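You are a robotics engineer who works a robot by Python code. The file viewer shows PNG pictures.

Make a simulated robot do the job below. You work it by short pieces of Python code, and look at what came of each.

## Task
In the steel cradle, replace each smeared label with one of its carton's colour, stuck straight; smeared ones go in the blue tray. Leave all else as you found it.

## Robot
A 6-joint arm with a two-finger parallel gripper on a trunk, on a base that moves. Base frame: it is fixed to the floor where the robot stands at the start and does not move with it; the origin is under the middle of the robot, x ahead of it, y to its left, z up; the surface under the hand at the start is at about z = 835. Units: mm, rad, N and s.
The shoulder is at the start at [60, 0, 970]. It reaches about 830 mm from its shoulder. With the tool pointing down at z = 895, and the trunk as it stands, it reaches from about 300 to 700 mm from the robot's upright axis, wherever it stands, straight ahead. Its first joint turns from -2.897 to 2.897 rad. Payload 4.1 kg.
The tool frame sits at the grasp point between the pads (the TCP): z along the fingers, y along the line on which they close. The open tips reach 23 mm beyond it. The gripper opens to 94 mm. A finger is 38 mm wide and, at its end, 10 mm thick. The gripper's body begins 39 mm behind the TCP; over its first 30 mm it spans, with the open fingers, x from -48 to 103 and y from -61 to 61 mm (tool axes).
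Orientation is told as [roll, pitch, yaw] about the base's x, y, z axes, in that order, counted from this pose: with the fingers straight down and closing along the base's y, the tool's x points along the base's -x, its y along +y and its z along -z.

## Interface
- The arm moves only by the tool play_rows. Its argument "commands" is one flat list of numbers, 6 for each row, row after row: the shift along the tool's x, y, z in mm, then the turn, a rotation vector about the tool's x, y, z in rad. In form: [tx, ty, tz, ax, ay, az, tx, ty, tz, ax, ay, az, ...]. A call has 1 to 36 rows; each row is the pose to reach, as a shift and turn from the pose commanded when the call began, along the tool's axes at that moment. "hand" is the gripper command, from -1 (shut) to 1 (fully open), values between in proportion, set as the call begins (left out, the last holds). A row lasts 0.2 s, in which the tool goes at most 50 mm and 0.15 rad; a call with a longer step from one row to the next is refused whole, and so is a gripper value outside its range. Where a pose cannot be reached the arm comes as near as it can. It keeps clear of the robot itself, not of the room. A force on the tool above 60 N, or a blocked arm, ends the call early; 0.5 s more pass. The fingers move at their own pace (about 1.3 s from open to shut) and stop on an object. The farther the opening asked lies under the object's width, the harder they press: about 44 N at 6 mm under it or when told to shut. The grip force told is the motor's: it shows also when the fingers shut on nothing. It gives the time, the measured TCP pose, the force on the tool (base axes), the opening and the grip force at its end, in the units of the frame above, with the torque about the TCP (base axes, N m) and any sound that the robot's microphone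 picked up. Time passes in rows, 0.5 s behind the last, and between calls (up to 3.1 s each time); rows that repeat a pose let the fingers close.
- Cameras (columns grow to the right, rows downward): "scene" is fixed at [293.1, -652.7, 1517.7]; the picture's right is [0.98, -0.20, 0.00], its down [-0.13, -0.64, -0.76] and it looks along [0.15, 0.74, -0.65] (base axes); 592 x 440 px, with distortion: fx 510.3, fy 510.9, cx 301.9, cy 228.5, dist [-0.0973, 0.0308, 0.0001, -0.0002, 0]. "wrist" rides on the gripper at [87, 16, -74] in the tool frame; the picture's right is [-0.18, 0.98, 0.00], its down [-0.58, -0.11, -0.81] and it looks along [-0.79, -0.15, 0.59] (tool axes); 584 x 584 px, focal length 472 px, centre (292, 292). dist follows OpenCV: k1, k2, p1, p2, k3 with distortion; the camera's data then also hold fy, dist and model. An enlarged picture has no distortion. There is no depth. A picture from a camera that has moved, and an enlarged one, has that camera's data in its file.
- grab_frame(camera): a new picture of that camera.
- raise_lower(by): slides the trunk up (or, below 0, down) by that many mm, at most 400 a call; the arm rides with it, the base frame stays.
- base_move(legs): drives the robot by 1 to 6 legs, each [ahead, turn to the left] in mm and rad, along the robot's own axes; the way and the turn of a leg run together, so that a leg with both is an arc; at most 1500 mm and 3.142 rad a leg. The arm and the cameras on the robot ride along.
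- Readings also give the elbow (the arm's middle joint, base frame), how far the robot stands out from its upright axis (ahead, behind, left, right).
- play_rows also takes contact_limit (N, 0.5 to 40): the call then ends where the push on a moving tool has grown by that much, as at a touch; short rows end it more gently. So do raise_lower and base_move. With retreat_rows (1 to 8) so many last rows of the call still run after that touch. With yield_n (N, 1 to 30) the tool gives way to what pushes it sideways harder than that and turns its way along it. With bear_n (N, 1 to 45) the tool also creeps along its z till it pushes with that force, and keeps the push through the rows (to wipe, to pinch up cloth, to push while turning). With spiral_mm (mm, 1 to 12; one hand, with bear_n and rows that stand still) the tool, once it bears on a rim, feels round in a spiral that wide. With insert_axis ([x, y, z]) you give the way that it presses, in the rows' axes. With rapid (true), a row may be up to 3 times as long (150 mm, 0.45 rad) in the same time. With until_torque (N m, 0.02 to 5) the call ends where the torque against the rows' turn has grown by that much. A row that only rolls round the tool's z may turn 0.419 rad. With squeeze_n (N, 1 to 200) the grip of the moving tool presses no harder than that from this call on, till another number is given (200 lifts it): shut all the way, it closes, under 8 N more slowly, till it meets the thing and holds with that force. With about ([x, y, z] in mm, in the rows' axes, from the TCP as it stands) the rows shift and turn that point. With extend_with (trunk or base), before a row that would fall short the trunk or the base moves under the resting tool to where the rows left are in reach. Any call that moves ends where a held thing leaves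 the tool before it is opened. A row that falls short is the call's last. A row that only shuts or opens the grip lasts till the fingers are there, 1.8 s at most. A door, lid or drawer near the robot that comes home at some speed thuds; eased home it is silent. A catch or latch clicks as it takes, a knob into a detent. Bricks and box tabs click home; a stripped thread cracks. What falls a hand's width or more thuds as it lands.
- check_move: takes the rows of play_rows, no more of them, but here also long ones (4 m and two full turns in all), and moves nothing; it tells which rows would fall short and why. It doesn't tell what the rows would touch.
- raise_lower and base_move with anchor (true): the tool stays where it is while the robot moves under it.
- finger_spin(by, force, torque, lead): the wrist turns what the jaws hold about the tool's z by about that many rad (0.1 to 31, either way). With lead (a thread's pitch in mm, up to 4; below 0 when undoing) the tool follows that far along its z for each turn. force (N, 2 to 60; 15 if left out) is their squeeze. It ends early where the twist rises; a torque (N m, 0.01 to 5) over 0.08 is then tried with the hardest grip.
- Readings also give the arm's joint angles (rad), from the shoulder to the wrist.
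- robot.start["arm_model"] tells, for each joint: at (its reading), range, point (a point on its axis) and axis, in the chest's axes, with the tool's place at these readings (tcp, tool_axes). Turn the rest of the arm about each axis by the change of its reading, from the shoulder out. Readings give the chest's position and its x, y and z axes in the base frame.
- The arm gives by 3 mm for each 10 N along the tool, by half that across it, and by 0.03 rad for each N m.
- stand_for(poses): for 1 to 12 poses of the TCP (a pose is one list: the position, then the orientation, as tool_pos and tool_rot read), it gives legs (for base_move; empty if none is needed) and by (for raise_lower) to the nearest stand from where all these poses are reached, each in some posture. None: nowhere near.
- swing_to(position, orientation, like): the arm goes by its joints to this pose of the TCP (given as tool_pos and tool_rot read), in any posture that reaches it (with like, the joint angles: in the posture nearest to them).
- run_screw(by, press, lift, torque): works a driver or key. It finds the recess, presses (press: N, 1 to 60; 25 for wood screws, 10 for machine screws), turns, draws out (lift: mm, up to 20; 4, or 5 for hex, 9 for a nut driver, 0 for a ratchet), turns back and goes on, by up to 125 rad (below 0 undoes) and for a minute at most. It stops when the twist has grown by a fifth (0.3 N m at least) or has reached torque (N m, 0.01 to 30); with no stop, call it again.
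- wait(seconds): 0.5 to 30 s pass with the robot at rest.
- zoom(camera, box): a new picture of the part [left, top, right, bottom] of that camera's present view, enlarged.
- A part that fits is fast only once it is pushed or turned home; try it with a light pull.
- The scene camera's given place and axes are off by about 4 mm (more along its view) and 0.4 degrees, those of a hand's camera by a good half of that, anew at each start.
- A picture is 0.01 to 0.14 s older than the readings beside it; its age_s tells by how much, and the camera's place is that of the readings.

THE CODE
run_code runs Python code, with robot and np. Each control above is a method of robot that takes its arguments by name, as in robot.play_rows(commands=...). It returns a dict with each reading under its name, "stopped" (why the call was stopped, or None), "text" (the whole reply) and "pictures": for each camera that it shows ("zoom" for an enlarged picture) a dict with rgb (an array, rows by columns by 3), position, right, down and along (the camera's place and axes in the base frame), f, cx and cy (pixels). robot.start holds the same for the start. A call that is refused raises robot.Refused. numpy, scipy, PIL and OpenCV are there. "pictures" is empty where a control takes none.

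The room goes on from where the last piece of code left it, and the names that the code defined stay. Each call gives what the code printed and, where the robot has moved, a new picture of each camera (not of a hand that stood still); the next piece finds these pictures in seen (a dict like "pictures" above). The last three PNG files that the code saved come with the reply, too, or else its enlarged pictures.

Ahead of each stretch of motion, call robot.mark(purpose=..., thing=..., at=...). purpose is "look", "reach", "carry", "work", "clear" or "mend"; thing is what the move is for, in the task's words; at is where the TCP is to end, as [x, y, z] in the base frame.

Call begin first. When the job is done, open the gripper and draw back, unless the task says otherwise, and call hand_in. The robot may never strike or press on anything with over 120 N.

Request:
begin()

```text
The code runs in /workdir/runs/start0.
time: 0.0
tool_pos: [391.1, 242.2, 1145.1]
tool_rot: [0.0, 0.0, 0.0]
wrist_force: [1.3, 0.2, 0.3]
torque: [-0.03, 0.0, 0.02]
opening: 94.2
finger_force: 0.2
joint angles: [-0.632, 0.126, 0.0, 1.412, 0.0, 1.604, 0.632]
elbow: [121.6, 45.2, 1274.1]
trunk travel left (down, up): [-400.0, 190.0]
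robot x, y, heading: [-0.2, 3.2, -0.0]
stands out: [443.0, 255.0, 303.0, 268.0]
chest position: [0.3, -0.5, 969.2]
chest axes: [[1.0, 0.0, 0.0], [0.0, 1.0, -0.0001], [0.0, 0.0001, 1.0]]
at 0 s; pictures: scene, wrist
```

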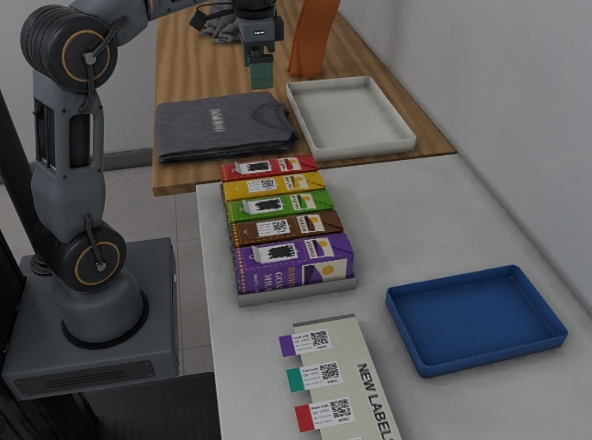

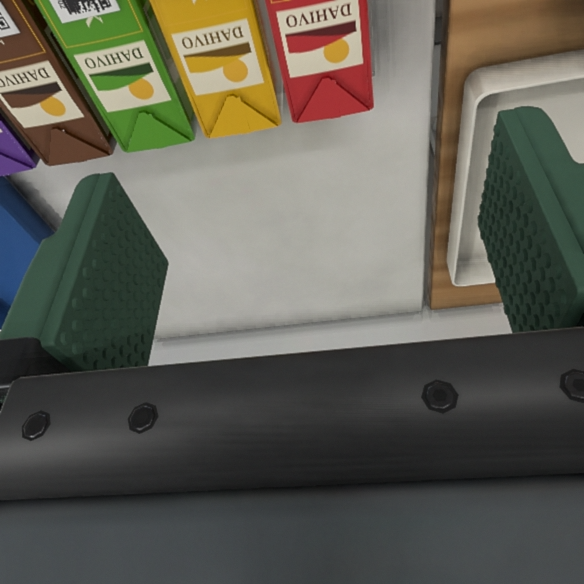

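```python
from PIL import Image
import cv2
print({k:v for k,v in robot.start.items() if k not in('pictures',)})
for c,p in robot.start['pictures'].items():
    print(c,{k:v for k,v in p.items() if k!='rgb'})
z1=robot.zoom(camera='scene',box=[205,140,375,310])
z2=robot.zoom(camera='scene',box=[260,300,420,440])
for z in (z1,z2):
    p=z['pictures']['zoom']; print(p['rgb'].shape,{k:v for k,v in p.items() if k!='rgb'})
```

```text
{'stopped': None, 'text': 'time: 0.0\ntool_pos: [391.1, 242.2, 1145.1]\ntool_rot: [0.0, 0.0, 0.0]\nwrist_force: [1.3, 0.2, 0.3]\ntorque: [-0.03, 0.0, 0.02]\nopening: 94.2\nfinger_force: 0.2\njoint angles: [-0.632, 0.126, 0.0, 1.412, 0.0, 1.604, 0.632]\nelbow: [121.6, 45.2, 1274.1]\ntrunk travel left (down, up): [-400.0, 190.0]\nrobot x, y, heading: [-0.2, 3.2, -0.0]\nstands out: [443.0, 255.0, 303.0, 268.0]\nchest position: [0.3, -0.5, 969.2]\nchest axes: [[1.0, 0.0, 0.0], [0.0, 1.0, -0.0001], [0.0, 0.0001, 1.0]]', 'time': 0.0, 'tool_pos': [391.1, 242.2, 1145.1], 'tool_rot': [0.0, 0.0, 0.0], 'wrist_force': [1.3, 0.2, 0.3], 'torque': [-0.03, 0.0, 0.02], 'opening': 94.2, 'finger_force': 0.2, 'joint angles': [-0.632, 0.126, 0.0, 1.412, 0.0, 1.604, 0.632], 'elbow': [121.6, 45.2, 1274.1], 'trunk travel left (down, up)': [-400.0, 190.0], 'robot x, y, heading': [-0.2, 3.2, -0.0], 'stands out': [443.0, 255.0, 303.0, 268.0], 'chest position': [0.3, -0.5, 969.2], 'chest axes': [[1.0, 0.0, 0.0], [0.0, 1.0, -0.0001], [0.0, 0.0001, 1.0]], 'arm_model': {'at': [-0.63163, 0.12549, 0.0, 1.41267, 0.0, 1.60343, 0.63163], 'range': [[-2.86234, 2.86234], [-1.46608, 2.05949], [0.0, 0.0], [0.03491, 2.56563], [-2.86234, 2.86234], [-2.00713, 2.00713], [-3.00197, 3.00197]], 'point': [[60.0, -0.1, -160.8], [60.0, -0.1, 0.1], [69.5, 6.8, 93.0], [120.6, 44.1, 305.3], [206.6,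 107.0, 345.0], [391.3, 242.2, 352.5], [391.3, 242.2, 282.5]], 'axis': [[0.0, 0.0001, -1.0], [-0.5904, 0.8071, 0.0001], [0.0, 0.0, 0.0], [-0.5904, 0.8071, 0.0001], [0.8067, 0.5901, 0.0328], [-0.5904, 0.8071, 0.0], [0.0, 0.0001, -1.0]], 'slides': [False, False, False, False, False, False, False], 'tcp': [391.3, 242.2, 175.5], 'tool_axes': [[-1.0, 0.0, 0.0], [0.0, 1.0, 0.0001], [0.0, 0.0001, -1.0]]}}
scene {'position': array([ 293.1, -652.7, 1517.7]), 'right': array([ 0.9797, -0.2007,  0.    ]), 'down': array([-0.1309, -0.6392, -0.7578]), 'along': array([ 0.1521,  0.7424, -0.6524]), 'f': 510.3, 'cx': 301.9, 'cy': 228.5, 'fy': 510.9, 'dist': array([-0.0973,  0.0308,  0.0001, -0.0002,  0.    ]), 'model': 'radial', 'age_s': 0.032}
wrist {'position': array([ 304.5,  256.9, 1220.2]), 'right': array([0.1835, 0.983 , 0.0021]), 'down': array([ 0.5816, -0.1103,  0.8059]), 'along': array([ 0.7924, -0.1468, -0.592 ]), 'f': 471.8, 'cx': 292.0, 'cy': 292.0, 'age_s': 0.038}
(444, 592, 3) {'position': array([ 293.1, -652.7, 1517.7]), 'right': array([ 0.9797, -0.2007,  0.    ]), 'down': array([-0.1309, -0.6392, -0.7578]), 'along': array([ 0.1521,  0.7424, -0.6524]), 'f': 1325.9, 'cx': 327.2, 'cy': 231.1, 'age_s': 0.032}
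(444, 592, 3) {'position': array([ 293.1, -652.7, 1517.7]), 'right': array([ 0.9797, -0.2007,  0.    ]), 'down': array([-0.1309, -0.6392, -0.7578]), 'along': array([ 0.1521,  0.7424, -0.6524]), 'f': 1571.3, 'cx': 175.7, 'cy': -220.7, 'age_s': 0.032}
at 0 s; pictures: 002_zoom.png, 003_zoom.png
```

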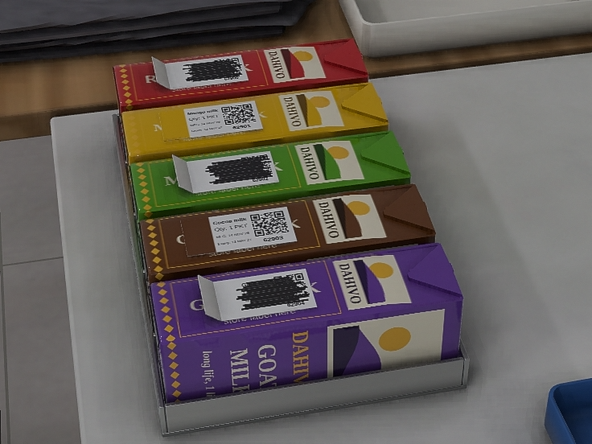

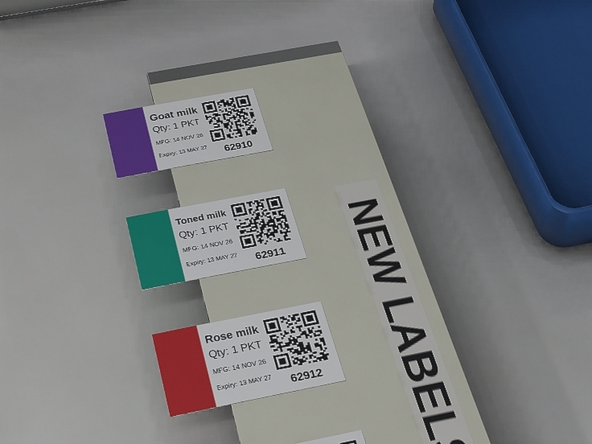

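```python
Z={}
def zz(name,cam,box):
    z=robot.zoom(camera=cam,box=box); Z[name]=z['pictures']['zoom']; return Z[name]
zz('s_red','scene',[225,145,315,212])
zz('s_green','scene',[225,185,315,252])
zz('s_purple','scene',[230,225,325,296])
```

```text
at 0 s; pictures: 004_zoom.png, 005_zoom.png, 006_zoom.png
```

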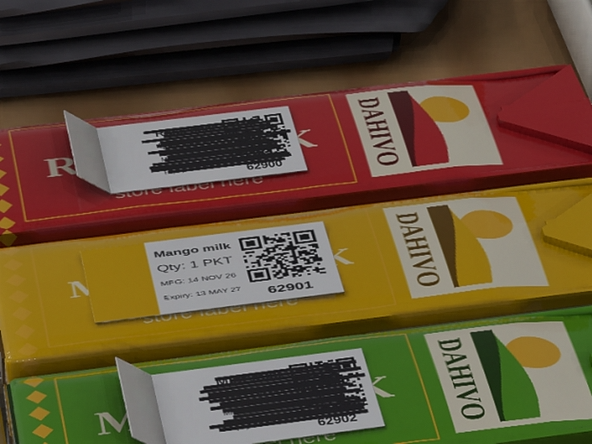

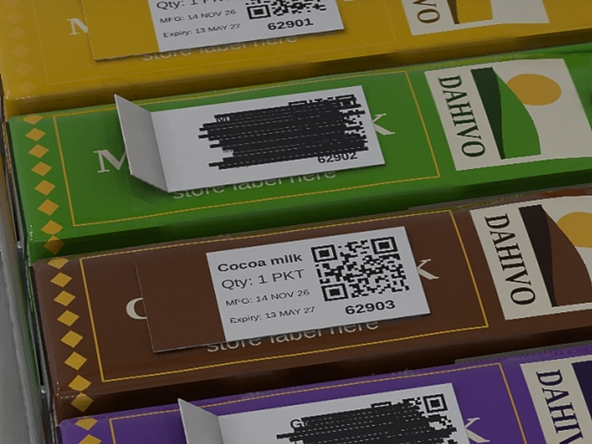

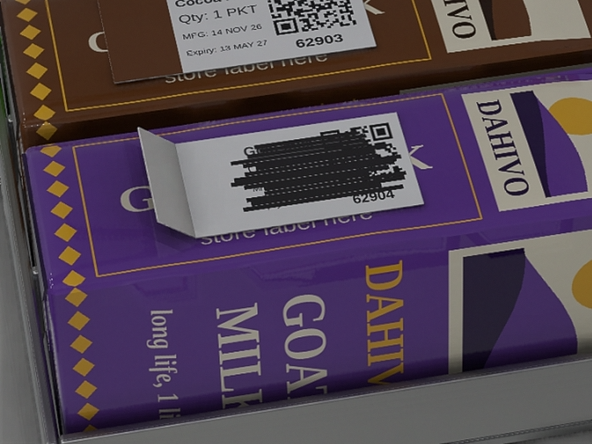

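```python
zz('w0_a','wrist',[150,0,390,180])
zz('w0_b','wrist',[0,0,240,180])
zz('s_all','scene',[180,160,592,440])
for k in Z: print(k,Z[k]['rgb'].shape,Z[k]['f'],Z[k]['cx'],Z[k]['cy'])
```

```text
s_red (444, 592, 3) 3339.6 505.7 550.2
s_green (444, 592, 3) 3349.3 506.0 287.8
s_purple (444, 592, 3) 3171.4 448.2 22.4
w0_a (584, 584, 3) 1148.0 345.5 710.5
w0_b (584, 584, 3) 1148.0 710.5 710.5
s_all (444, 592, 3) 705.7 172.2 118.1
at 0 s; pictures: 007_zoom.png, 008_zoom.png, 009_zoom.png
```

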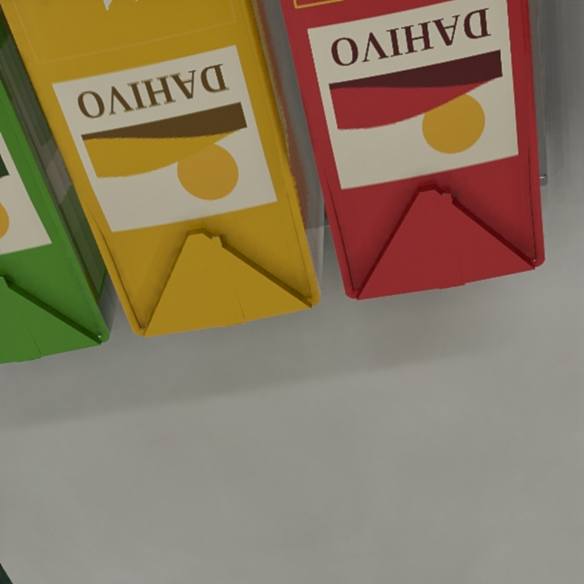

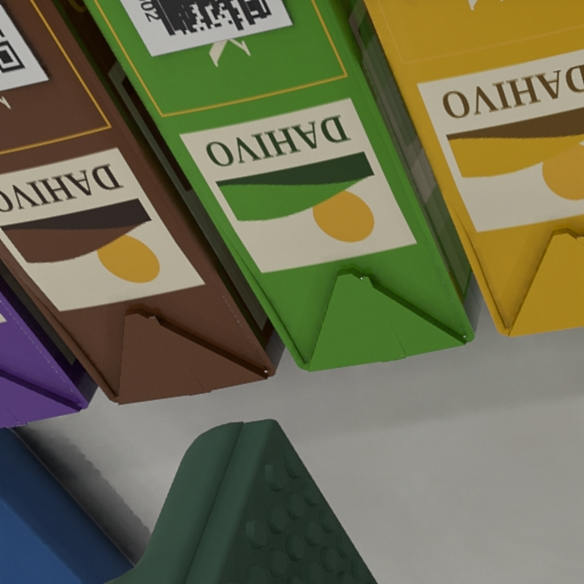

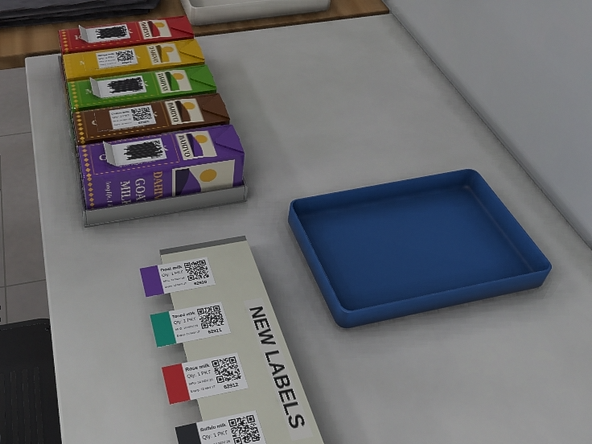

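```python
from scipy.spatial.transform import Rotation as Rot
def ray(p,u,v):
    fy=p.get('fy',p['f'])
    x=(u-p['cx'])/p['f']; y=(v-p['cy'])/fy
    if 'dist' in p and p['dist'] is not None:
        K=np.array([[p['f'],0,p['cx']],[0,fy,p['cy']],[0,0,1]])
        x,y=cv2.undistortPoints(np.array([[[u,v]]],float),K,np.array(p['dist']))[0,0]
    d=np.array(p['right'])*x+np.array(p['down'])*y+np.array(p['along'])
    return np.array(p['position'],float),d/np.linalg.norm(d)
def onz(p,u,v,z):
    o,d=ray(p,u,v); return o+d*(z-o[2])/d[2]
def tri(*obs):
    A=np.zeros((3,3));b=np.zeros(3);R=[]
    for p,u,v in obs:
        o,d=ray(p,u,v);M=np.eye(3)-np.outer(d,d);A+=M;b+=M@o;R.append((o,M))
    X=np.linalg.solve(A,b)
    return X,[round(float(np.linalg.norm(M@(X-o))),2) for o,M in R]
def proj(p,X):
    d=np.array(X,float)-p['position']; x=d@p['right']/(d@p['along']); y=d@p['down']/(d@p['along'])
    if 'dist' in p:
        k=p['dist'];r2=x*x+y*y;s=1+k[0]*r2+k[1]*r2*r2;x*=s;y*=s
    return np.array([p['cx']+p['f']*x,p['cy']+p.get('fy',p['f'])*y])
np.set_printoptions(precision=1,suppress=True)
# red logo corners
for a,b in [((346,95),(506,0)),((375,175),(308,29)),((502,164),(342,189)),((472,85),(518,155))]:
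    print('red',tri((Z['s_red'],*a),(Z['w0_a'],*b)))
for a,b in [((383,207),(236,45)),((411,298),(53,83)),((549,286),(111,232)),((516,196),(277,202))]:
    print('yel',tri((Z['s_red'],*a),(Z['w0_a'],*b)))
for a,b in [((424,71),(351,99)),((457,171),(180,134)),((565,59),(416,243))]:
    print('green',tri((Z['s_green'],*a),(Z['w0_b'],*b)))
print('glabel',tri((Z['s_green'],385,165),(Z['w0_b'],152,57)),tri((Z['s_green'],360,86),(Z['w0_b'],292,26)))
```

```text
red (array([431. , 273.2, 912.9]), [2.36, 2.36])
red (array([430.6, 224.3, 912.8]), [0.53, 0.53])
red (array([472.8, 224.7, 911.7]), [1.41, 1.41])
red (array([472.7, 273.8, 910.7]), [1.45, 1.45])
yel (array([430.3, 205.7, 913.3]), [0.92, 0.92])
yel (array([430.5, 156.8, 913.2]), [1.06, 1.06])
yel (array([473.5, 156.7, 911.7]), [1.19, 1.19])
yel (array([473.4, 205.9, 911.7]), [1.23, 1.23])
green (array([431. , 138. , 913.3]), [1.08, 1.08])
green (array([431.4,  89.1, 913.2]), [0.87, 0.87])
green (array([474.1, 138.1, 911.2]), [0.93, 0.93])
glabel (array([411.4,  93.8, 914.9]), [1.03, 1.03]) (array([410.8, 132.1, 915.2]), [1.24, 1.24])
at 0 s; pictures: none, as the robot has not moved
```

```python
zt=913.5
print('red label',[onz(Z['s_red'],*q,zt) for q in [(96,127),(111,193),(307,170),(289,106)]])
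print('yel label',[onz(Z['s_red'],*q,zt) for q in [(81,251),(95,323),(345,292),(324,222),(145,243),(161,315)]])
print('green label',[onz(Z['s_green'],*q,zt) for q in [(150,112),(168,192),(385,165),(360,86)]])
print('brown label',[onz(Z['s_green'],*q,zt) for q in [(135,263),(153,351),(431,314),(405,226),(206,253),(226,341)]])
print('purple label',[onz(Z['s_purple'],*q,zt) for q in [(177,143),(196,238),(424,204),(397,112)]])
for zz_ in (920,925,930):
    print(zz_,'tabs',[onz(Z['s_red'],*q,zz_) for q in [(64,110),(77,175)]],[onz(Z['s_green'],*q,zz_) for q in [(115,94),(130,174)]],[onz(Z['s_purple'],*q,zz_) for q in [(138,127),(156,221)]])
print('green frame',[onz(Z['s_green'],*q,zt) for q in [(54,119),(76,229),(439,178),(404,72)]])
print('purple frame',[onz(Z['s_purple'],*q,zt) for q in [(73,147),(97,276),(482,218),(442,94)]])
print('brown frame',[onz(Z['s_green'],*q,zt) for q in [(81,260),(105,380),(488,326),(451,211)]])
p=z2['pictures']['zoom']
for zl in (835,850,865,880):
    print(zl,[onz(p,*q,zl) for q in [(104,114),(117,177),(272,150),(252,89)]],[onz(p,*q,zl) for q in [(153,335),(170,416),(345,379),(321,302)]])
for zl in (835,850,865):
    print('tray',zl,[onz(Z['s_all'],*q,zl) for q in [(288,200),(338,314),(553,268),(476,168)]])
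print('table',[onz(Z['s_all'],*q,835) for q in [(25,57),(61,440),(84,226),(247,200)]])
```

```text
red label [array([345.8, 268.2, 913.5]), array([346.3, 229.8, 913.5]), array([409.1, 230. , 913.5]), array([409.1, 267.9, 913.5])]
yel label [array([333.7, 200.3, 913.5]), array([333.8, 162.4, 913.5]), array([410.2, 162.8, 913.5]), array([409.8, 200.5, 913.5]), array([353.6, 200.5, 913.5]), array([353.8, 162.4, 913.5])]
green label [array([347.2, 133.6, 913.5]), array([347.7,  95.4, 913.5]), array([410.6,  95.1, 913.5]), array([409.9, 133.7, 913.5])]
brown label [array([334.7,  66. , 913.5]), array([335.1,  28.3, 913.5]), array([411.6,  28.2, 913.5]), array([411.4,  66.8, 913.5]), array([354.7,  66.3, 913.5]), array([355. ,  28.4, 913.5])]
purple label [array([349.3,  -0.6, 913.5]), array([349.1, -39.1, 913.5]), array([412.2, -38.5, 913.5]), array([412. ,  -0.3, 913.5])]
920 tabs [array([336.1, 270.3, 920. ]), array([336.3, 232.3, 920. ])] [array([337.6, 135.8, 920. ]), array([337.5,  97.6, 920. ])] [array([338.9,   1.1, 920. ]), array([338.9, -37.1, 920. ])]
925 tabs [array([335.8, 262.6, 925. ]), array([336. , 224.9, 925. ])] [array([337.2, 129.2, 925. ]), array([337.1,  91.3, 925. ])] [array([338.6,  -4.4, 925. ]), array([338.5, -42.2, 925. ])]
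930 tabs [array([335.4, 254.8, 930. ]), array([335.6, 217.5, 930. ])] [array([336.9, 122.6, 930. ]), array([336.8,  85.1, 930. ])] [array([338.2,  -9.9, 930. ]), array([338.1, -47.4, 930. ])]
green frame [array([319.2, 135.9, 913.5]), array([320.2,  84.1, 913.5]), array([424.8,  86.1, 913.5]), array([423.9, 137.8, 913.5])]
purple frame [array([320.6,   3.6, 913.5]), array([321.2, -48.1, 913.5]), array([426.6, -47. , 913.5]), array([426. ,   4.6, 913.5])]
brown frame [array([320.1,  70.3, 913.5]), array([321.1,  19.3, 913.5]), array([425.9,  20.2, 913.5]), array([425.4,  70.7, 913.5])]
835 [array([ 359.8, -136.4,  835. ]), array([ 359.7, -177.1,  835. ]), array([ 442. , -176.9,  835. ]), array([ 441.2, -136.1,  835. ])] [array([ 361.1, -267.6,  835. ]), array([ 361.1, -308.2,  835. ]), array([ 443.7, -307. ,  835. ]), array([ 443.4, -266.8,  835. ])]
850 [array([ 358.3, -147.8,  850. ]), array([ 358.2, -187.5,  850. ]), array([ 438.7, -187.3,  850. ]), array([ 437.9, -147.5,  850. ])] [array([ 359.6, -276. ,  850. ]), array([ 359.6, -315.8,  850. ]), array([ 440.4, -314.6,  850. ]), array([ 440.1, -275.3,  850. ])]
865 [array([ 356.9, -159.1,  865. ]), array([ 356.8, -198. ,  865. ]), array([ 435.4, -197.8,  865. ]), array([ 434.6, -158.8,  865. ])] [array([ 358.1, -284.5,  865. ]), array([ 358.1, -323.4,  865. ]), array([ 437.1, -322.2,  865. ]), array([ 436.8, -283.8,  865. ])]
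880 [array([ 355.4, -170.5,  880. ]), array([ 355.3, -208.4,  880. ]), array([ 432.2, -208.2,  880. ]), array([ 431.4, -170.2,  880. ])] [array([ 356.6, -292.9,  880. ]), array([ 356.6, -330.9,  880. ]), array([ 433.8, -329.8,  880. ]), array([ 433.5, -292.3,  880. ])]
tray 835 [array([567.6, -66.9, 835. ]), array([ 566.8, -243. ,  835. ]), array([ 841.2, -234.4,  835. ]), array([839.1, -62. , 835. ])]
tray 850 [array([561.6, -79.8, 850. ]), array([ 560.8, -252. ,  850. ]), array([ 829.1, -243.6,  850. ]), array([827.1, -75. , 850. ])]
tray 865 [array([555.5, -92.6, 865. ]), array([ 554.8, -261. ,  865. ]), array([ 817.1, -252.8,  865. ]), array([815.1, -88. , 865. ])]
table [array([245.5, 324.1, 835. ]), array([ 250.7, -322.7,  835. ]), array([301.7, -57.5, 835. ]), array([515.1, -56.1, 835. ])]
at 0 s; pictures: none, as the robot has not moved
```

```python
zz('s_grip','scene',[200,0,330,98])
zz('w_fl','wrist',[0,150,240,390])
zz('w_fr','wrist',[344,90,584,330])
```

```text
at 0 s; pictures: 010_zoom.png, 011_zoom.png, 012_zoom.png
```

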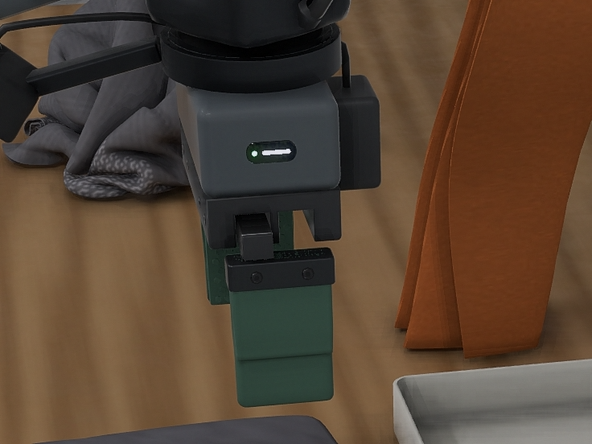

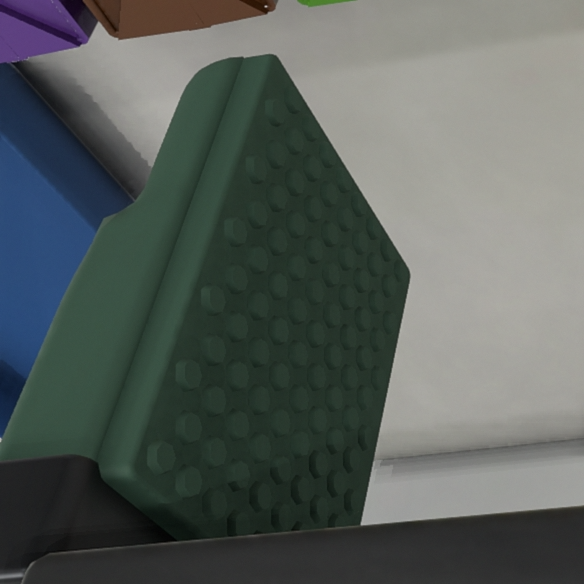

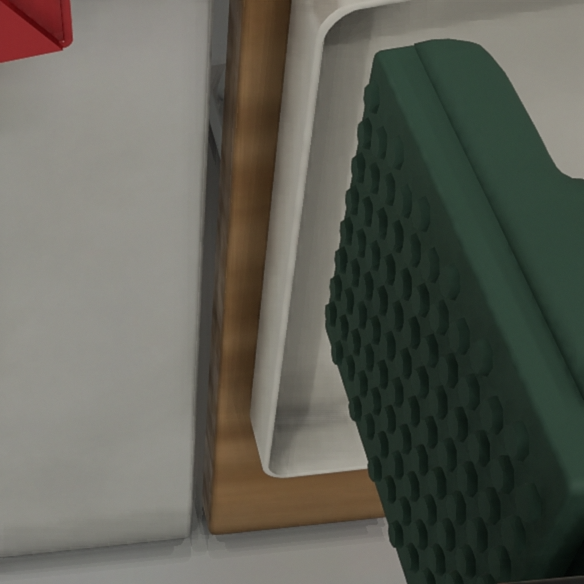

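```python
zz('s_np','scene',[268,305,368,380])
zz('s_nr','scene',[280,372,372,440])
zz('s_tray','scene',[375,250,585,400])
```

```text
at 0 s; pictures: 013_zoom.png, 014_zoom.png, 015_zoom.png
```

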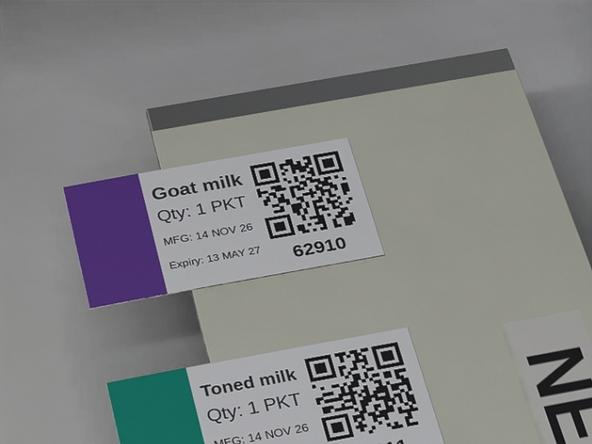

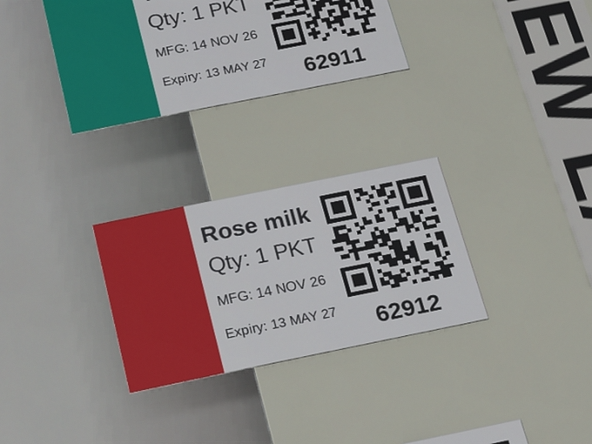

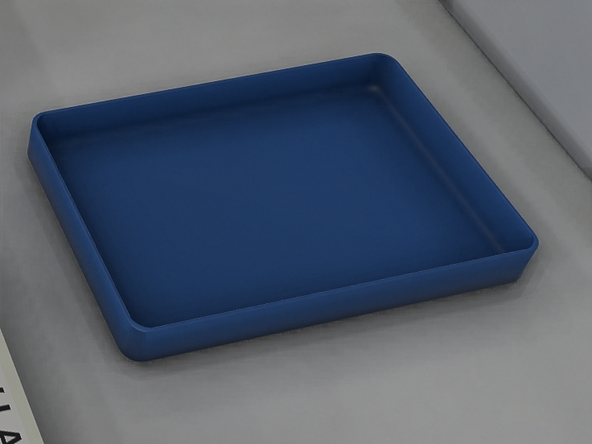

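```python
for zl in (875,880,885):
    a=[onz(Z['s_np'],*q,zl) for q in [(63.5,187),(89.5,308),(384.5,255),(347.5,138)]]
    b=[onz(Z['s_nr'],*q,zl) for q in [(93,225),(129.5,393),(488.5,319),(437.5,156.5)]]
    for c in (a,b):
        print(zl,c,[round(np.linalg.norm(c[i]-c[(i+1)%4]),1) for i in range(4)])
zl=881
print('plate edge',[onz(Z['s_np'],*q,zl) for q in [(147,109),(192,290),(508,48),(166,293)]],[onz(Z['s_nr'],*q,zl) for q in [(190,112),(254,368),(224,373)]])
print('tray rim',[onz(Z['s_tray'],*q,862) for q in [(30,115),(137,331),(542,247),(385,51)]], 'base',onz(Z['s_tray'],130,360,835),onz(Z['s_tray'],520,282,835))
AM=robot.start['arm_model']
q0=np.array(AM['at']);PT=np.array(AM['point']);AX=np.array(AM['axis']);RG=np.array(AM['range'])
R0=np.diag([-1.,1,-1])
def fk(q,allp=False):
    R=np.eye(3);t=np.zeros(3);pts=[]
    for i in range(7):
        pts.append(R@PT[i]+t)
        if i==2: continue
        a=AX[i]/np.linalg.norm(AX[i]);Ri=Rot.from_rotvec(a*(q[i]-q0[i])).as_matrix()
        t=R@(PT[i]-Ri@PT[i])+t;R=R@Ri
    P=R@np.array(AM['tcp'])+t
    return (P,R@R0,pts) if allp else (P,R@R0)
from scipy.optimize import least_squares
idx=[0,1,3,4,5,6]
def ik(P,R,qs,chest=(0,0,969.5)):
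    P=np.array(P)-np.array(chest)
    def f(x):
        q=np.zeros(7);q[idx]=x;p,r=fk(q)
        return np.r_[p-P,200*Rot.from_matrix(r@R.T).as_rotvec()]
    s=least_squares(f,np.clip(np.array(qs)[idx],RG[idx,0]+1e-3,RG[idx,1]-1e-3),bounds=(RG[idx,0],RG[idx,1]))
    q=np.zeros(7);q[idx]=s.x
    return q,np.linalg.norm(s.fun)
def Rt(tdeg,yaw=0.):
    t=np.radians(tdeg)
    z=np.array([np.sin(t),0,-np.cos(t)]);x=np.array([0,1.,0]);y=np.cross(z,x)
    return Rot.from_euler('z',yaw,degrees=True).as_matrix()@np.c_[x,y,z]
np.set_printoptions(precision=2,suppress=True)
for chest in [(0,0,969.5),(0,0,800),(-150,0,969.5),(-200,0,969.5)]:
  print(chest)
  for name,P,t in [('red',(335,249,940),20),('green',(335,114,940),20),('purple',(335,-20,940),20),('tray',(620,-150,900),20),('newp',(350,-190,895),55),('newr',(350,-312,895),55),('newg',(350,-500,895),55),('put p',(330,-20,940),55),('put r',(330,249,940),55)]:
    qs=np.array([-np.arctan2(P[1],P[0]-60-chest[0]),0.1,0,1.8,0,1.0,1.57-np.arctan2(-P[1],P[0]-60-chest[0])])
    q,e=ik(P,Rt(t),qs,chest);print('  ',name,q,round(e,1))
```

```text
875 [array([ 355.4, -166.6,  875. ]), array([ 355.6, -205.5,  875. ]), array([ 433.6, -204.8,  875. ]), array([ 433.2, -166. ,  875. ])] [np.float64(38.9), np.float64(78.0), np.float64(38.9), np.float64(77.8)]
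875 [array([ 356.7, -289.7,  875. ]), array([ 357. , -328.7,  875. ]), array([ 435., -328.,  875.]), array([ 434.7, -288.9,  875. ])] [np.float64(39.0), np.float64(78.1), np.float64(39.1), np.float64(78.0)]
880 [array([ 354.9, -170.4,  880. ]), array([ 355.1, -209. ,  880. ]), array([ 432.5, -208.3,  880. ]), array([ 432.1, -169.8,  880. ])] [np.float64(38.6), np.float64(77.4), np.float64(38.6), np.float64(77.2)]
880 [array([ 356.2, -292.6,  880. ]), array([ 356.5, -331.2,  880. ]), array([ 433.9, -330.5,  880. ]), array([ 433.6, -291.7,  880. ])] [np.float64(38.7), np.float64(77.5), np.float64(38.8), np.float64(77.4)]
885 [array([ 354.5, -174.2,  885. ]), array([ 354.6, -212.5,  885. ]), array([ 431.4, -211.8,  885. ]), array([ 431. , -173.5,  885. ])] [np.float64(38.3), np.float64(76.8), np.float64(38.3), np.float64(76.6)]
885 [array([ 355.7, -295.4,  885. ]), array([ 356. , -333.8,  885. ]), array([ 432.8, -333. ,  885. ]), array([ 432.5, -294.5,  885. ])] [np.float64(38.4), np.float64(76.8), np.float64(38.5), np.float64(76.8)]
plate edge [array([ 381.2, -150.2,  881. ]), array([ 381.6, -209.6,  881. ]), array([ 482.5, -149.3,  881. ]), array([ 374.9, -209.1,  881. ])] [array([ 382.4, -270.7,  881. ]), array([ 382.8, -331.6,  881. ]), array([ 376.5, -331.4,  881. ])]
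tray rim [array([557.6, -91.8, 862. ]), array([ 563.5, -258.7,  862. ]), array([ 819.1, -252.4,  862. ]), array([813. , -84.2, 862. ])] base [ 563.4 -259.8  835. ] [ 812.4 -256.4  835. ]
(0, 0, 969.5)
   red [-0.86  0.01  0.    2.21 -0.4   0.73  2.71] 0.0
   green [-0.49 -0.27  0.    2.49 -0.28  0.63  2.26] 0.0
   purple [ 0.09 -0.37  0.    2.56  0.06  0.6   1.44] 0.0
   tray [0.29 0.62 0.   1.47 0.15 0.72 1.18] 0.0
   newp [ 0.93  0.08  0.    2.57  1.75  0.74 -0.93] 11.3
   newr [ 1.14  0.3   0.    2.25  1.53  0.84 -0.83] 0.0
   newg [ 1.29  0.73  0.    1.52  1.2   1.   -0.48] 0.0
   put p [ 0.17 -0.39  0.    2.57  0.47  0.33  0.98] 83.2
   put r [-0.92 -0.12  0.    2.35 -0.9   0.62  3.  ] 73.0
(0, 0, 800)
   red [-0.86 -0.15  0.    1.85 -0.28  1.22  2.5 ] 0.0
   green [-0.49 -0.43  0.    2.08 -0.17  1.18  2.1 ] 0.0
   purple [ 0.09 -0.52  0.    2.15  0.03  1.17  1.47] 0.0
   tray [0.29 0.51 0.   1.14 0.11 1.16 1.25] 0.0
   newp [ 0.92 -0.38  0.    2.38  1.12  0.81 -0.03] 0.0
   newr [ 1.14 -0.03  0.    2.06  1.12  0.97 -0.18] 0.0
   newg [ 1.29  0.52  0.    1.33  1.01  1.19 -0.07] 0.0
   put p [ 0.16 -0.86  0.    2.51  0.25  0.55  1.27] 0.0
   put r [-1.07 -0.3   0.    2.14 -0.95  1.    3.  ] 16.2
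(-150, 0, 969.5)
   red [-0.6   0.33  0.    1.79 -0.29  0.75  2.36] 0.0
   green [-0.3   0.16  0.    2.03 -0.18  0.63  2.  ] 0.0
   purple [0.05 0.11 0.   2.09 0.03 0.59 1.49] 0.0
   tray [0.23 1.31 0.   0.22 0.08 1.21 1.33] 15.5
   newp [ 0.57  0.32  0.    2.23  2.08  0.53 -0.93] 0.0
   newr [ 0.81  0.5   0.    1.93  1.65  0.64 -0.64] 0.0
   newg [ 1.04  0.92  0.    1.17  1.18  0.87 -0.2 ] 0.0
   put p [ 0.07  0.    0.    2.46 -0.21 -0.29  1.73] 0.0
   put r [-0.67  0.23  0.    2.01 -1.04  0.49  3.  ] 48.4
(-200, 0, 969.5)
   red [-0.54  0.46  0.    1.61 -0.25  0.79  2.26] 0.0
   green [-0.27  0.3   0.    1.84 -0.15  0.67  1.94] 0.0
   purple [0.05 0.26 0.   1.9  0.03 0.64 1.5 ] 0.0
   tray [0.21 1.33 0.   0.22 0.08 1.08 1.35] 52.6
   newp [ 0.5   0.41  0.    2.07  2.07  0.47 -0.86] 0.0
   newr [ 0.73  0.58  0.    1.78  1.62  0.58 -0.54] 0.0
   newg [ 0.97  1.02  0.    0.97  1.11  0.85 -0.05] 0.0
   put p [ 0.06  0.14  0.    2.29 -0.2  -0.26  1.73] 0.0
   put r [-0.61  0.34  0.    1.87 -1.08  0.46  3.  ] 39.5
at 0 s; pictures: none, as the robot has not moved
```

```python
def Rt2(t,side=1):
    R=Rt(t)
    return R if side==1 else R@np.diag([-1.,-1,1])
def tasks(tn):
    return [('red',(338,249,940),20),('redup',(410,249,1010),20),('purple',(340,-20,940),20),('tray',(620,-150,900),20),('newp',(335,-193,905),tn),('newr',(335,-315,905),tn),('newg',(335,-500,905),tn),('put p',(325,-20,935),tn),('put g',(325,114,935),tn),('put r',(325,249,935),tn),('put r hi',(325,249,975),tn)]
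for tn in (50,60):
 for chest in [(0,0,750),(0,0,680),(-100,0,750),(-100,0,680),(-150,0,750),(-150,0,680)]:
  print(tn,chest)
  for name,P,t in tasks(tn):
    az=np.arctan2(P[1],P[0]-150-60-chest[0])
    qs=np.array([-az,0.1,0,1.8,0,1.0,1.57+az])
    q,e=ik(P,Rt(t),qs,chest);print('  ',name.ljust(9),q,round(e,1), fk(q,True)[2][3]+chest)
```

```text
2 0.77 1.07 0.44] 0.0 [ -4.89 -46.43 988.96]
   newg      [1.12 0.8  0.   0.43 0.77 1.47 0.55] 0.0 [  67.51 -224.75  871.83]
   put p     [ 0.09 -0.44  0.    1.91  0.09  0.81  1.45] 0.0 [-140.58    8.49  977.73]
   put g     [-0.46 -0.36  0.    1.85 -0.46  0.89  2.18] 0.0 [-108.4   -34.26  984.94]
   put r     [-0.83 -0.1   0.    1.62 -0.7   1.07  2.57] 0.0 [-37.01   3.   994.35]
   put r hi  [-0.83 -0.07  0.    1.47 -0.66  1.16  2.48] 0.0 [-30.85   9.69 994.1 ]
50 (-150, 0, 750)
   red       [-0.6   0.25  0.    1.25 -0.2   1.36  2.18] 0.0 [   1.88   62.08 1044.15]
   redup     [-0.52  0.75  0.    0.22 -0.18  1.84  2.01] 6.1 [118.61 118.2  953.23]
   purple    [ 0.05 -0.01  0.    1.56  0.02  1.24  1.51] 0.0 [ -55.96   -2.04 1062.53]
   tray      [0.23 1.01 0.   0.22 0.08 1.36 1.36] 63.5 [186.69 -64.03 884.78]
   newp      [ 0.59 -0.08  0.    1.89  0.73  0.69  0.56] 0.0 [ -79.99   -6.9  1064.15]
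   newr      [0.83 0.18 0.   1.6  0.82 0.88 0.36] 0.0 [ -28.84  -66.78 1051.08]
   newg      [1.05 0.79 0.   0.67 0.77 1.26 0.44] 0.0 [  33.79 -214.06  944.23]
   put p     [ 0.07 -0.3   0.    2.01  0.1   0.56  1.44] 0.0 [-148.34    3.93 1058.89]
   put g     [-0.39 -0.23  0.    1.95 -0.5   0.65  2.24] 0.0 [-123.9   -14.07 1062.23]
   put r     [-0.73 -0.    0.    1.72 -0.75  0.85  2.64] 0.0 [ -63.17   23.69 1062.33]
   put r hi  [-0.73  0.    0.    1.6  -0.68  0.94  2.54] 0.0 [ -62.6    24.2  1062.24]
50 (-150, 0, 680)
   red       [-0.6   0.34  0.    0.91 -0.19  1.61  2.13] 0.0 [ 23.48  76.72 962.93]
   redup     [-0.52  0.67  0.    0.22 -0.19  1.8   2.  ] 42.7 [102.12 109.64 903.31]
   purple    [0.05 0.05 0.   1.28 0.02 1.47 1.52] 0.0 [-38.26  -2.99 990.08]
   tray      [0.23 0.93 0.   0.22 0.08 1.36 1.36] 88.0 [174.52 -61.3  838.42]
   newp      [ 0.59 -0.08  0.    1.69  0.6   0.85  0.74] 0.0 [-81.78  -5.7  994.23]
   newr      [0.83 0.18 0.   1.39 0.72 1.03 0.54] 0.0 [-28.45 -67.21 980.91]
   newg      [1.05 0.93 0.   0.22 0.73 1.44 0.66] 12.4 [  45.86 -234.78  839.  ]
   put p     [ 0.07 -0.29  0.    1.79  0.08  0.77  1.47] 0.0 [-143.33    3.57  989.8 ]
   put g     [-0.39 -0.22  0.    1.73 -0.4   0.84  2.1 ] 0.0 [-119.83  -12.41  992.72]
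   put r     [-0.73  0.01  0.    1.5  -0.65  1.01  2.47] 0.0 [-59.77  26.72 991.77]
   put r hi  [-0.73  0.04  0.    1.34 -0.6   1.11  2.39] 0.0 [-52.47  33.24 990.35]
60 (0, 0, 750)
   red       [-0.85 -0.13  0.    1.69 -0.27  1.36  2.45] 0.0 [  56.48   -4.28 1064.33]
   redup     [-0.71  0.09  0.    1.23 -0.23  1.55  2.26] 0.0 [ 109.03   41.97 1057.67]
   purple    [ 0.09 -0.48  0.    1.97  0.03  1.3   1.48] 0.0 [ -52.07    9.92 1043.54]
   tray      [0.29 0.53 0.   0.95 0.1  1.32 1.27] 0.0 [ 241.04  -54.53 1001.18]
   newp      [ 1.01 -0.46  0.    2.29  1.11  0.96  0.04] 0.0 [   3.01   90.   1045.74]
   newr      [ 1.2  -0.1   0.    1.98  1.13  1.1  -0.11] 0.0 [  62.21   -6.04 1064.32]
   newg      [ 1.33  0.48  0.    1.25  1.07  1.29 -0.02] 0.0 [ 101.61 -171.29 1010.38]
   put p     [ 0.18 -0.9   0.    2.43  0.28  0.59  1.25] 0.0 [-158.1    38.56  973.05]
   put g     [-0.8  -0.72  0.    2.35 -0.93  0.88  2.75] 0.0 [ -64.91 -127.93 1008.61]
   put r     [-1.12 -0.33  0.    2.07 -1.02  1.08  3.  ] 13.8 [  31.02  -60.   1057.26]
   put r hi  [-1.15 -0.33  0.    1.99 -1.04  1.16  3.  ] 0.2 [  33.19  -60.08 1057.44]
60 (0, 0, 680)
   red       [-0.85 -0.08  0.    1.42 -0.26  1.57  2.39] 0.0 [ 67.32   8.14 994.19]
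   redup     [-0.71  0.24  0.    0.8  -0.23  1.83  2.19] 0.0 [143.25  71.43 974.59]
   purple    [ 0.09 -0.42  0.    1.71  0.03  1.5   1.48] 0.0 [-33.58   8.25 980.01]
   tray      [0.29 0.7  0.   0.45 0.1  1.66 1.3 ] 0.0 [279.38 -66.02 895.29]
   newp      [ 1.01 -0.47  0.    2.1   0.99  1.06  0.26] 0.0 [  1.14  92.98 974.45]
   newr      [ 1.2  -0.12  0.    1.8   1.05  1.2   0.09] 0.0 [ 59.51   0.94 994.38]
   newg      [1.33 0.5  0.   1.02 1.02 1.39 0.17] 0.0 [ 102.62 -175.41  937.45]
   put p     [ 0.18 -0.84  0.    2.19  0.22  0.76  1.32] 0.0 [-144.56   36.14  915.92]
   put g     [-0.8  -0.69  0.    2.13 -0.82  1.    2.57] 0.0 [ -58.63 -121.51  944.6 ]
   put r     [-1.15 -0.32  0.    1.89 -1.01  1.21  2.92] 0.0 [ 33.96 -58.4  987.83]
   put r hi  [-1.15 -0.3   0.    1.76 -0.97  1.27  2.82] 0.0 [ 36.58 -52.57 989.08]
60 (-100, 0, 750)
   red       [-0.67  0.1   0.    1.43 -0.22  1.34  2.26] 0.0 [  13.88   42.06 1056.85]
   redup     [-0.57  0.43  0.    0.77 -0.19  1.65  2.1 ] 0.0 [  96.64   87.2  1019.33]
   purple    [ 0.06 -0.17  0.    1.72  0.02  1.24  1.51] 0.0 [ -55.99    0.78 1063.97]
   tray      [0.25 0.98 0.   0.22 0.08 1.5  1.34] 30.8 [231.09 -68.02 893.89]
   newp      [ 0.72 -0.24  0.    2.12  1.12  0.68  0.15] 0.0 [ -68.63   24.66 1062.09]
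   newr      [0.96 0.05 0.   1.82 1.14 0.89 0.02] 0.0 [  -9.59  -43.44 1059.89]
   newg      [1.15 0.61 0.   1.05 1.04 1.17 0.14] 0.0 [  44.35 -190.45  985.55]
   put p     [ 0.09 -0.53  0.    2.25  0.22  0.38  1.32] 0.0 [-165.25   11.54 1038.11]
   put g     [-0.49 -0.43  0.    2.18 -0.86  0.57  2.61] 0.0 [-125.57  -46.38 1048.95]
   put r     [-0.87 -0.15  0.    1.94 -1.07  0.85  2.98] 0.0 [ -45.99   -7.3  1064.24]
   put r hi  [-0.87 -0.15  0.    1.83 -0.99  0.91  2.85] 0.0 [ -47.58   -9.18 1064.16]
60 (-100, 0, 680)
   red       [-0.67  0.17  0.    1.13 -0.21  1.56  2.21] 0.0 [ 29.73  54.5  981.65]
   redup     [-0.57  0.63  0.    0.22 -0.21  1.93  2.03] 19.8 [138.8  114.78 911.63]
   purple    [ 0.06 -0.11  0.    1.46  0.02  1.45  1.51] 0.0 [-39.65  -0.24 994.38]
   tray      [0.25 0.89 0.   0.22 0.09 1.5  1.35] 56.9 [217.54 -64.74 848.26]
   newp      [ 0.72 -0.26  0.    1.93  0.92  0.79  0.42] 0.0 [-73.92  29.26 991.16]
   newr      [0.96 0.03 0.   1.64 1.01 0.99 0.24] 0.0 [-13.37 -38.07 990.94]
   newg      [1.15 0.66 0.   0.75 0.96 1.3  0.36] 0.0 [  49.13 -201.22  904.57]
   put p     [ 0.09 -0.51  0.    2.03  0.15  0.58  1.4 ] 0.0 [-161.3    11.16  969.81]
   put g     [-0.49 -0.42  0.    1.97 -0.67  0.72  2.37] 0.0 [-123.9   -45.47  979.56]
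   put r     [-0.87 -0.15  0.    1.74 -0.93  0.96  2.76] 0.0 [-46.76  -8.21 994.2 ]
   put r hi  [-0.87 -0.13  0.    1.6  -0.87  1.04  2.65] 0.0 [-42.96  -3.74 994.35]
60 (-150, 0, 750)
   red       [-0.6   0.25  0.    1.25 -0.2   1.36  2.18] 0.0 [   1.88   62.08 1044.15]
   redup     [-0.52  0.75  0.    0.22 -0.18  1.84  2.01] 6.1 [118.61 118.2  953.23]
   purple    [ 0.05 -0.01  0.    1.56  0.02  1.24  1.51] 0.0 [ -55.96   -2.04 1062.53]
   tray      [0.23 1.01 0.   0.22 0.08 1.36 1.36] 63.5 [186.69 -64.03 884.78]
   newp      [ 0.62 -0.11  0.    2.    1.1   0.6   0.21] 0.0 [ -88.46   -1.33 1064.38]
   newr      [0.86 0.15 0.   1.71 1.12 0.82 0.1 ] 0.0 [ -36.17  -62.62 1053.37]
   newg      [1.07 0.71 0.   0.87 1.   1.14 0.25] 0.0 [  20.56 -203.65  962.53]
   put p     [ 0.08 -0.36  0.    2.13  0.2   0.33  1.34] 0.0 [-164.57    5.44 1055.35]
   put g     [-0.41 -0.28  0.    2.07 -0.83  0.49  2.55] 0.0 [-136.93  -20.69 1060.17]
   put r     [-0.76 -0.04  0.    1.83 -1.04  0.76  2.91] 0.0 [ -71.88   17.02 1063.39]
   put r hi  [-0.76 -0.04  0.    1.72 -0.95  0.83  2.77] 0.0 [ -73.59   15.39 1063.57]
60 (-150, 0, 680)
   red       [-0.6   0.34  0.    0.91 -0.19  1.61  2.13] 0.0 [ 23.48  76.72 962.93]
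   redup     [-0.52  0.67  0.    0.22 -0.19  1.8   2.  ] 42.7 [102.12 109.64 903.31]
   purple    [0.05 0.05 0.   1.28 0.02 1.47 1.52] 0.0 [-38.26  -2.99 990.08]
   tray      [0.23 0.93 0.   0.22 0.08 1.36 1.36] 88.0 [174.52 -61.3  838.42]
   newp      [ 0.62 -0.13  0.    1.81  0.87  0.71  0.5 ] 0.0 [-94.57   3.01 994.33]
   newr      [0.86 0.13 0.   1.52 0.97 0.92 0.33] 0.0 [-39.58 -58.67 984.74]
   newg      [1.07 0.84 0.   0.43 0.9  1.32 0.52] 0.0 [  32.91 -226.36  860.33]
   put p     [ 0.08 -0.35  0.    1.92  0.13  0.53  1.42] 0.0 [-163.94    5.39  985.51]
   put g     [-0.41 -0.28  0.    1.86 -0.61  0.65  2.3 ] 0.0 [-137.24  -20.83  990.12]
   put r     [-0.76 -0.04  0.    1.63 -0.89  0.88  2.68] 0.0 [-72.62  16.31 993.47]
   put r hi  [-0.76 -0.02  0.    1.49 -0.82  0.96  2.56] 0.0 [-68.21  20.51 992.95]
at 0 s; pictures: none, as the robot has not moved
```

```python
def rpy(R): return Rot.from_matrix(R@R0.T).as_euler('xyz')
def Rof(r): return Rot.from_euler('xyz',r).as_matrix()@R0
state={'P':np.array(robot.start['tool_pos']),'R':Rof(robot.start['tool_rot'])}
def rel(P,R,P0=None,Rb=None):
    P0=state['P'] if P0 is None else P0;Rb=state['R'] if Rb is None else Rb
    return list(Rb.T@(np.array(P)-P0))+list(Rot.from_matrix(Rb.T@R).as_rotvec())
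poses=[list(P)+list(rpy(Rt(t))) for n,P,t in tasks(55)]
r=robot.stand_for(poses=[[float(a) for a in p] for p in poses]);print(r['text'])
for dx,dz in [(0,220),(60,180),(100,150),(80,220)]:
    rows=[]
    for n,P,t in [('red',(338,249,940),20),('tray',(620,-150,900),20),('newr',(335,-315,905),55),('put p',(325,-20,935),55),('put g',(325,114,935),55),('put r',(325,249,935),55)]:
        rows+=rel(np.array(P)+[dx,0,dz],Rt(t))
    r=robot.check_move(commands=[float(a) for a in rows]);print(dx,dz,r['text'])
```

```text
legs: [[0.0, 0.785], [-106.1, 0.0], [0.0, -0.785]]
by: -100.0
0 220 would fall short: row 4, 5, 6 (row 4: the arm would meet the robot's body; short by 155.0 mm and 0.0 rad; another posture of the arm reaches the last pose; with extend_with the robot looks for a place from which the rows are in reach)
60 180 would fall short: row 4, 5, 6 (row 4: the arm would meet the robot's body; short by 69.0 mm and 0.0 rad; another posture of the arm reaches the last pose; with extend_with the robot looks for a place from which the rows are in reach)
100 150 would fall short: row 2, 6 (row 2: the arm is stretched; short by 20.0 mm and 0.0 rad; another posture of the arm reaches the last pose; with extend_with the robot looks for a place from which the rows are in reach)
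80 220 would fall short: row 2, 4, 5, 6 (row 2: the arm is stretched; short by 41.0 mm and 0.0 rad; another posture of the arm reaches the last pose; with extend_with the robot looks for a place from which the rows are in reach)
at 0 s; pictures: scene, wrist
```

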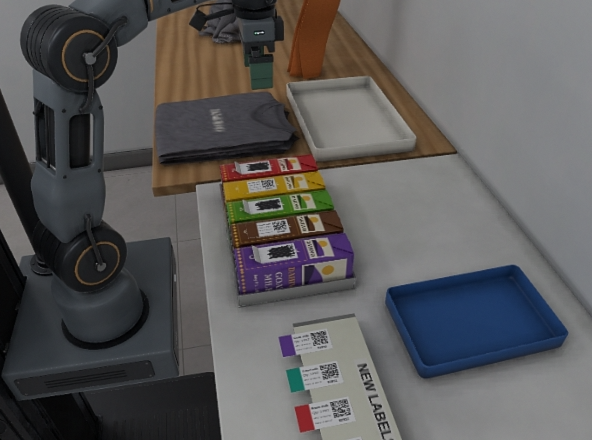

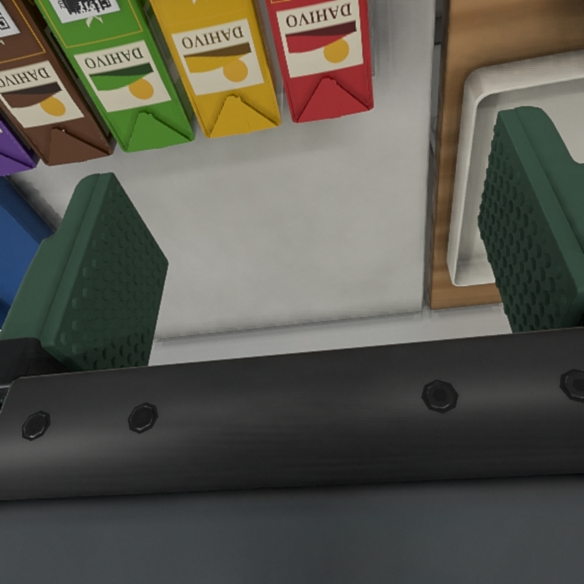

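```python
import re
def test(dx,dz,tn,tt=40):
    rows=[];qs=[]
    L=[('red',(338,249,940),20),('redup',(410,249,1010),20),('tray',(615,-170,900),tt),('newg',(335,-500,905),tn),('newp',(335,-193,905),tn),('p hi',(315,-20,975),tn),('put p',(322,-20,932),tn),('put g',(322,114,932),tn),('put r',(322,249,932),tn),('press r',(400,249,936),10),('press p',(338,-20,936),10)]
    for n,P,t in L:
        rows+=rel(np.array(P)+[dx,0,dz],Rt(t))
        az=np.arctan2(P[1],P[0]-150-60+dx)
        q,e=ik(P,Rt(t),np.array([-az,0.1,0,1.8,0,1.0,1.57+az]),(-dx,0,969.5-dz));qs.append(q)
    qs=np.array(qs)
    r=robot.check_move(commands=[float(a) for a in rows])
    print(dx,dz,tn,'q2min %.2f q4 %.2f..%.2f q6min %.2f q7max %.2f'%(qs[:,1].min(),qs[:,3].min(),qs[:,3].max(),qs[:,5].min(),qs[:,6].max()),r['text'][:110])
for tn in (50,55):
  for dx in (100,120,140):
    for dz in (160,200,240):
        test(dx,dz,tn)
```

```text
100 160 50 q2min -0.50 q4 0.95..2.32 q6min 0.42 q7max 2.93 every row is in reach
100 200 50 q2min -0.50 q4 0.79..2.21 q6min 0.54 q7max 2.80 every row is in reach
100 240 50 q2min -0.48 q4 0.55..2.09 q6min 0.66 q7max 2.70 every row is in reach
120 160 50 q2min -0.43 q4 0.77..2.26 q6min 0.40 q7max 2.89 every row is in reach
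120 200 50 q2min -0.43 q4 0.56..2.16 q6min 0.52 q7max 2.76 every row is in reach
120 240 50 q2min -0.42 q4 0.22..2.04 q6min 0.64 q7max 2.66 would fall short: row 2, 3 (row 2: the arm is stretched; short by 4.0 mm and 0.0 rad; another posture of the a
140 160 50 q2min -0.37 q4 0.51..2.21 q6min 0.38 q7max 2.85 every row is in reach
140 200 50 q2min -0.37 q4 0.22..2.11 q6min 0.51 q7max 2.73 would fall short: row 3 (row 3: the arm is stretched; short by 20.0 mm and 0.017 rad; another posture of the a
140 240 50 q2min -0.35 q4 0.22..1.99 q6min 0.62 q7max 2.62 would fall short: row 2, 3, 4 (row 2: the arm is stretched; short by 18.0 mm and 0.0 rad; another posture of t
100 160 55 q2min -0.53 q4 0.95..2.37 q6min 0.31 q7max 3.00 would fall short: row 9 (row 9: joint 6 at its end (1 is at the shoulder); short by 23.0 mm and 0.017 rad; ano
100 200 55 q2min -0.53 q4 0.79..2.26 q6min 0.43 q7max 2.93 every row is in reach
100 240 55 q2min -0.52 q4 0.55..2.15 q6min 0.55 q7max 2.81 every row is in reach
120 160 55 q2min -0.46 q4 0.77..2.32 q6min 0.29 q7max 3.00 every row is in reach
120 200 55 q2min -0.47 q4 0.56..2.22 q6min 0.41 q7max 2.90 every row is in reach
120 240 55 q2min -0.45 q4 0.22..2.10 q6min 0.53 q7max 2.77 would fall short: row 2, 3 (row 2: the arm is stretched; short by 4.0 mm and 0.0 rad; another posture of the a
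140 160 55 q2min -0.39 q4 0.51..2.27 q6min 0.27 q7max 3.00 every row is in reach
140 200 55 q2min -0.40 q4 0.22..2.17 q6min 0.39 q7max 2.86 would fall short: row 3 (row 3: the arm is stretched; short by 20.0 mm and 0.017 rad; another posture of the a
140 240 55 q2min -0.39 q4 0.22..2.05 q6min 0.51 q7max 2.73 would fall short: row 2, 3, 4 (row 2: the arm is stretched; short by 18.0 mm and 0.0 rad; another posture of t
at 0 s; pictures: scene, wrist
```

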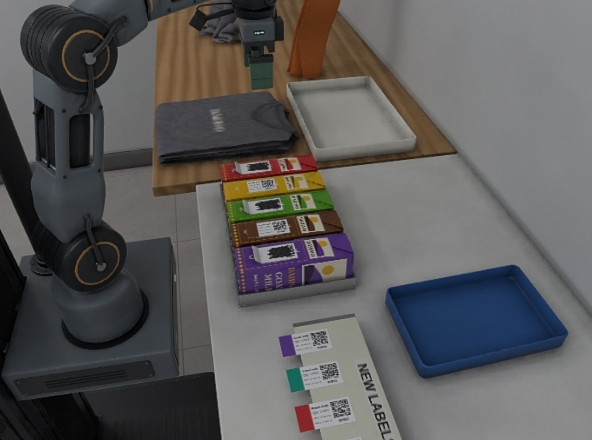

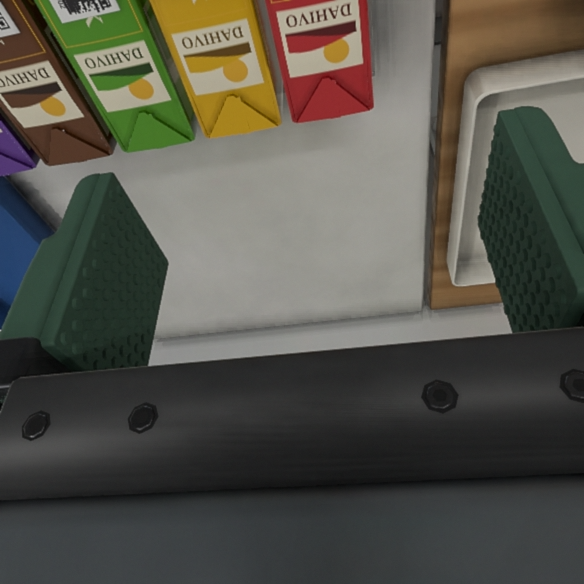

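```python
def show(r):
    print('t',r['time'],'pos',r['tool_pos'],'rot',r['tool_rot'],'F',r['wrist_force'],'T',r['torque'],'open',r['opening'],'ff',r['finger_force'],'q',r['joint angles'],'stop',r['stopped'])
    for l in r['text'].split('\n'):
        if not l.split(':')[0] in ('time','tool_pos','tool_rot','wrist_force','torque','opening','finger_force','joint angles','elbow','trunk travel left (down, up)','robot x, y, heading','stands out','chest position','chest axes'): print('   |',l)
def sync(r):
    state['P']=np.array(r['tool_pos'],float);state['R']=Rof(r['tool_rot']);state['r']=r
robot.mark(purpose='reach',thing='smeared label on the red carton',at=[281,242,965])
r=robot.base_move(legs=[[-110,0]]);show(r)
if r['stopped'] is None:
    r=robot.raise_lower(by=-180);show(r)
sync(r);print(r['text'])
```

```text
t 1.3 pos [278.6, 242.2, 1144.8] rot [0.0, 0.0, 0.0] F [-0.4, 0.3, 0.0] T [-0.02, 0.03, 0.01] open 94.2 ff 0.0 q [-0.632, 0.126, 0.0, 1.414, 0.0, 1.602, 0.632] stop None
t 4.0 pos [278.6, 243.3, 965.8] rot [0.0, 0.0, 0.0] F [-0.6, -0.5, 0.3] T [-0.01, -0.01, 0.02] open 94.2 ff 0.0 q [-0.632, 0.124, 0.0, 1.415, 0.0, 1.602, 0.632] stop None
time: 4.0
tool_pos: [278.6, 243.3, 965.8]
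tool_rot: [0.0, 0.0, 0.0]
wrist_force: [-0.6, -0.5, 0.3]
torque: [-0.01, -0.01, 0.02]
opening: 94.2
finger_force: 0.0
joint angles: [-0.632, 0.124, 0.0, 1.415, 0.0, 1.602, 0.632]
elbow: [7.2, 45.0, 1093.7]
trunk travel left (down, up): [-220.0, 370.0]
robot x, y, heading: [-114.1, 2.1, -0.002]
stands out: [443.0, 255.0, 304.0, 268.0]
chest position: [-112.6, -0.5, 791.2]
chest axes: [[1.0, -0.0001, 0.0], [0.0001, 1.0, -0.0001], [0.0, 0.0001, 1.0]]
at 4 s; pictures: scene, wrist
```

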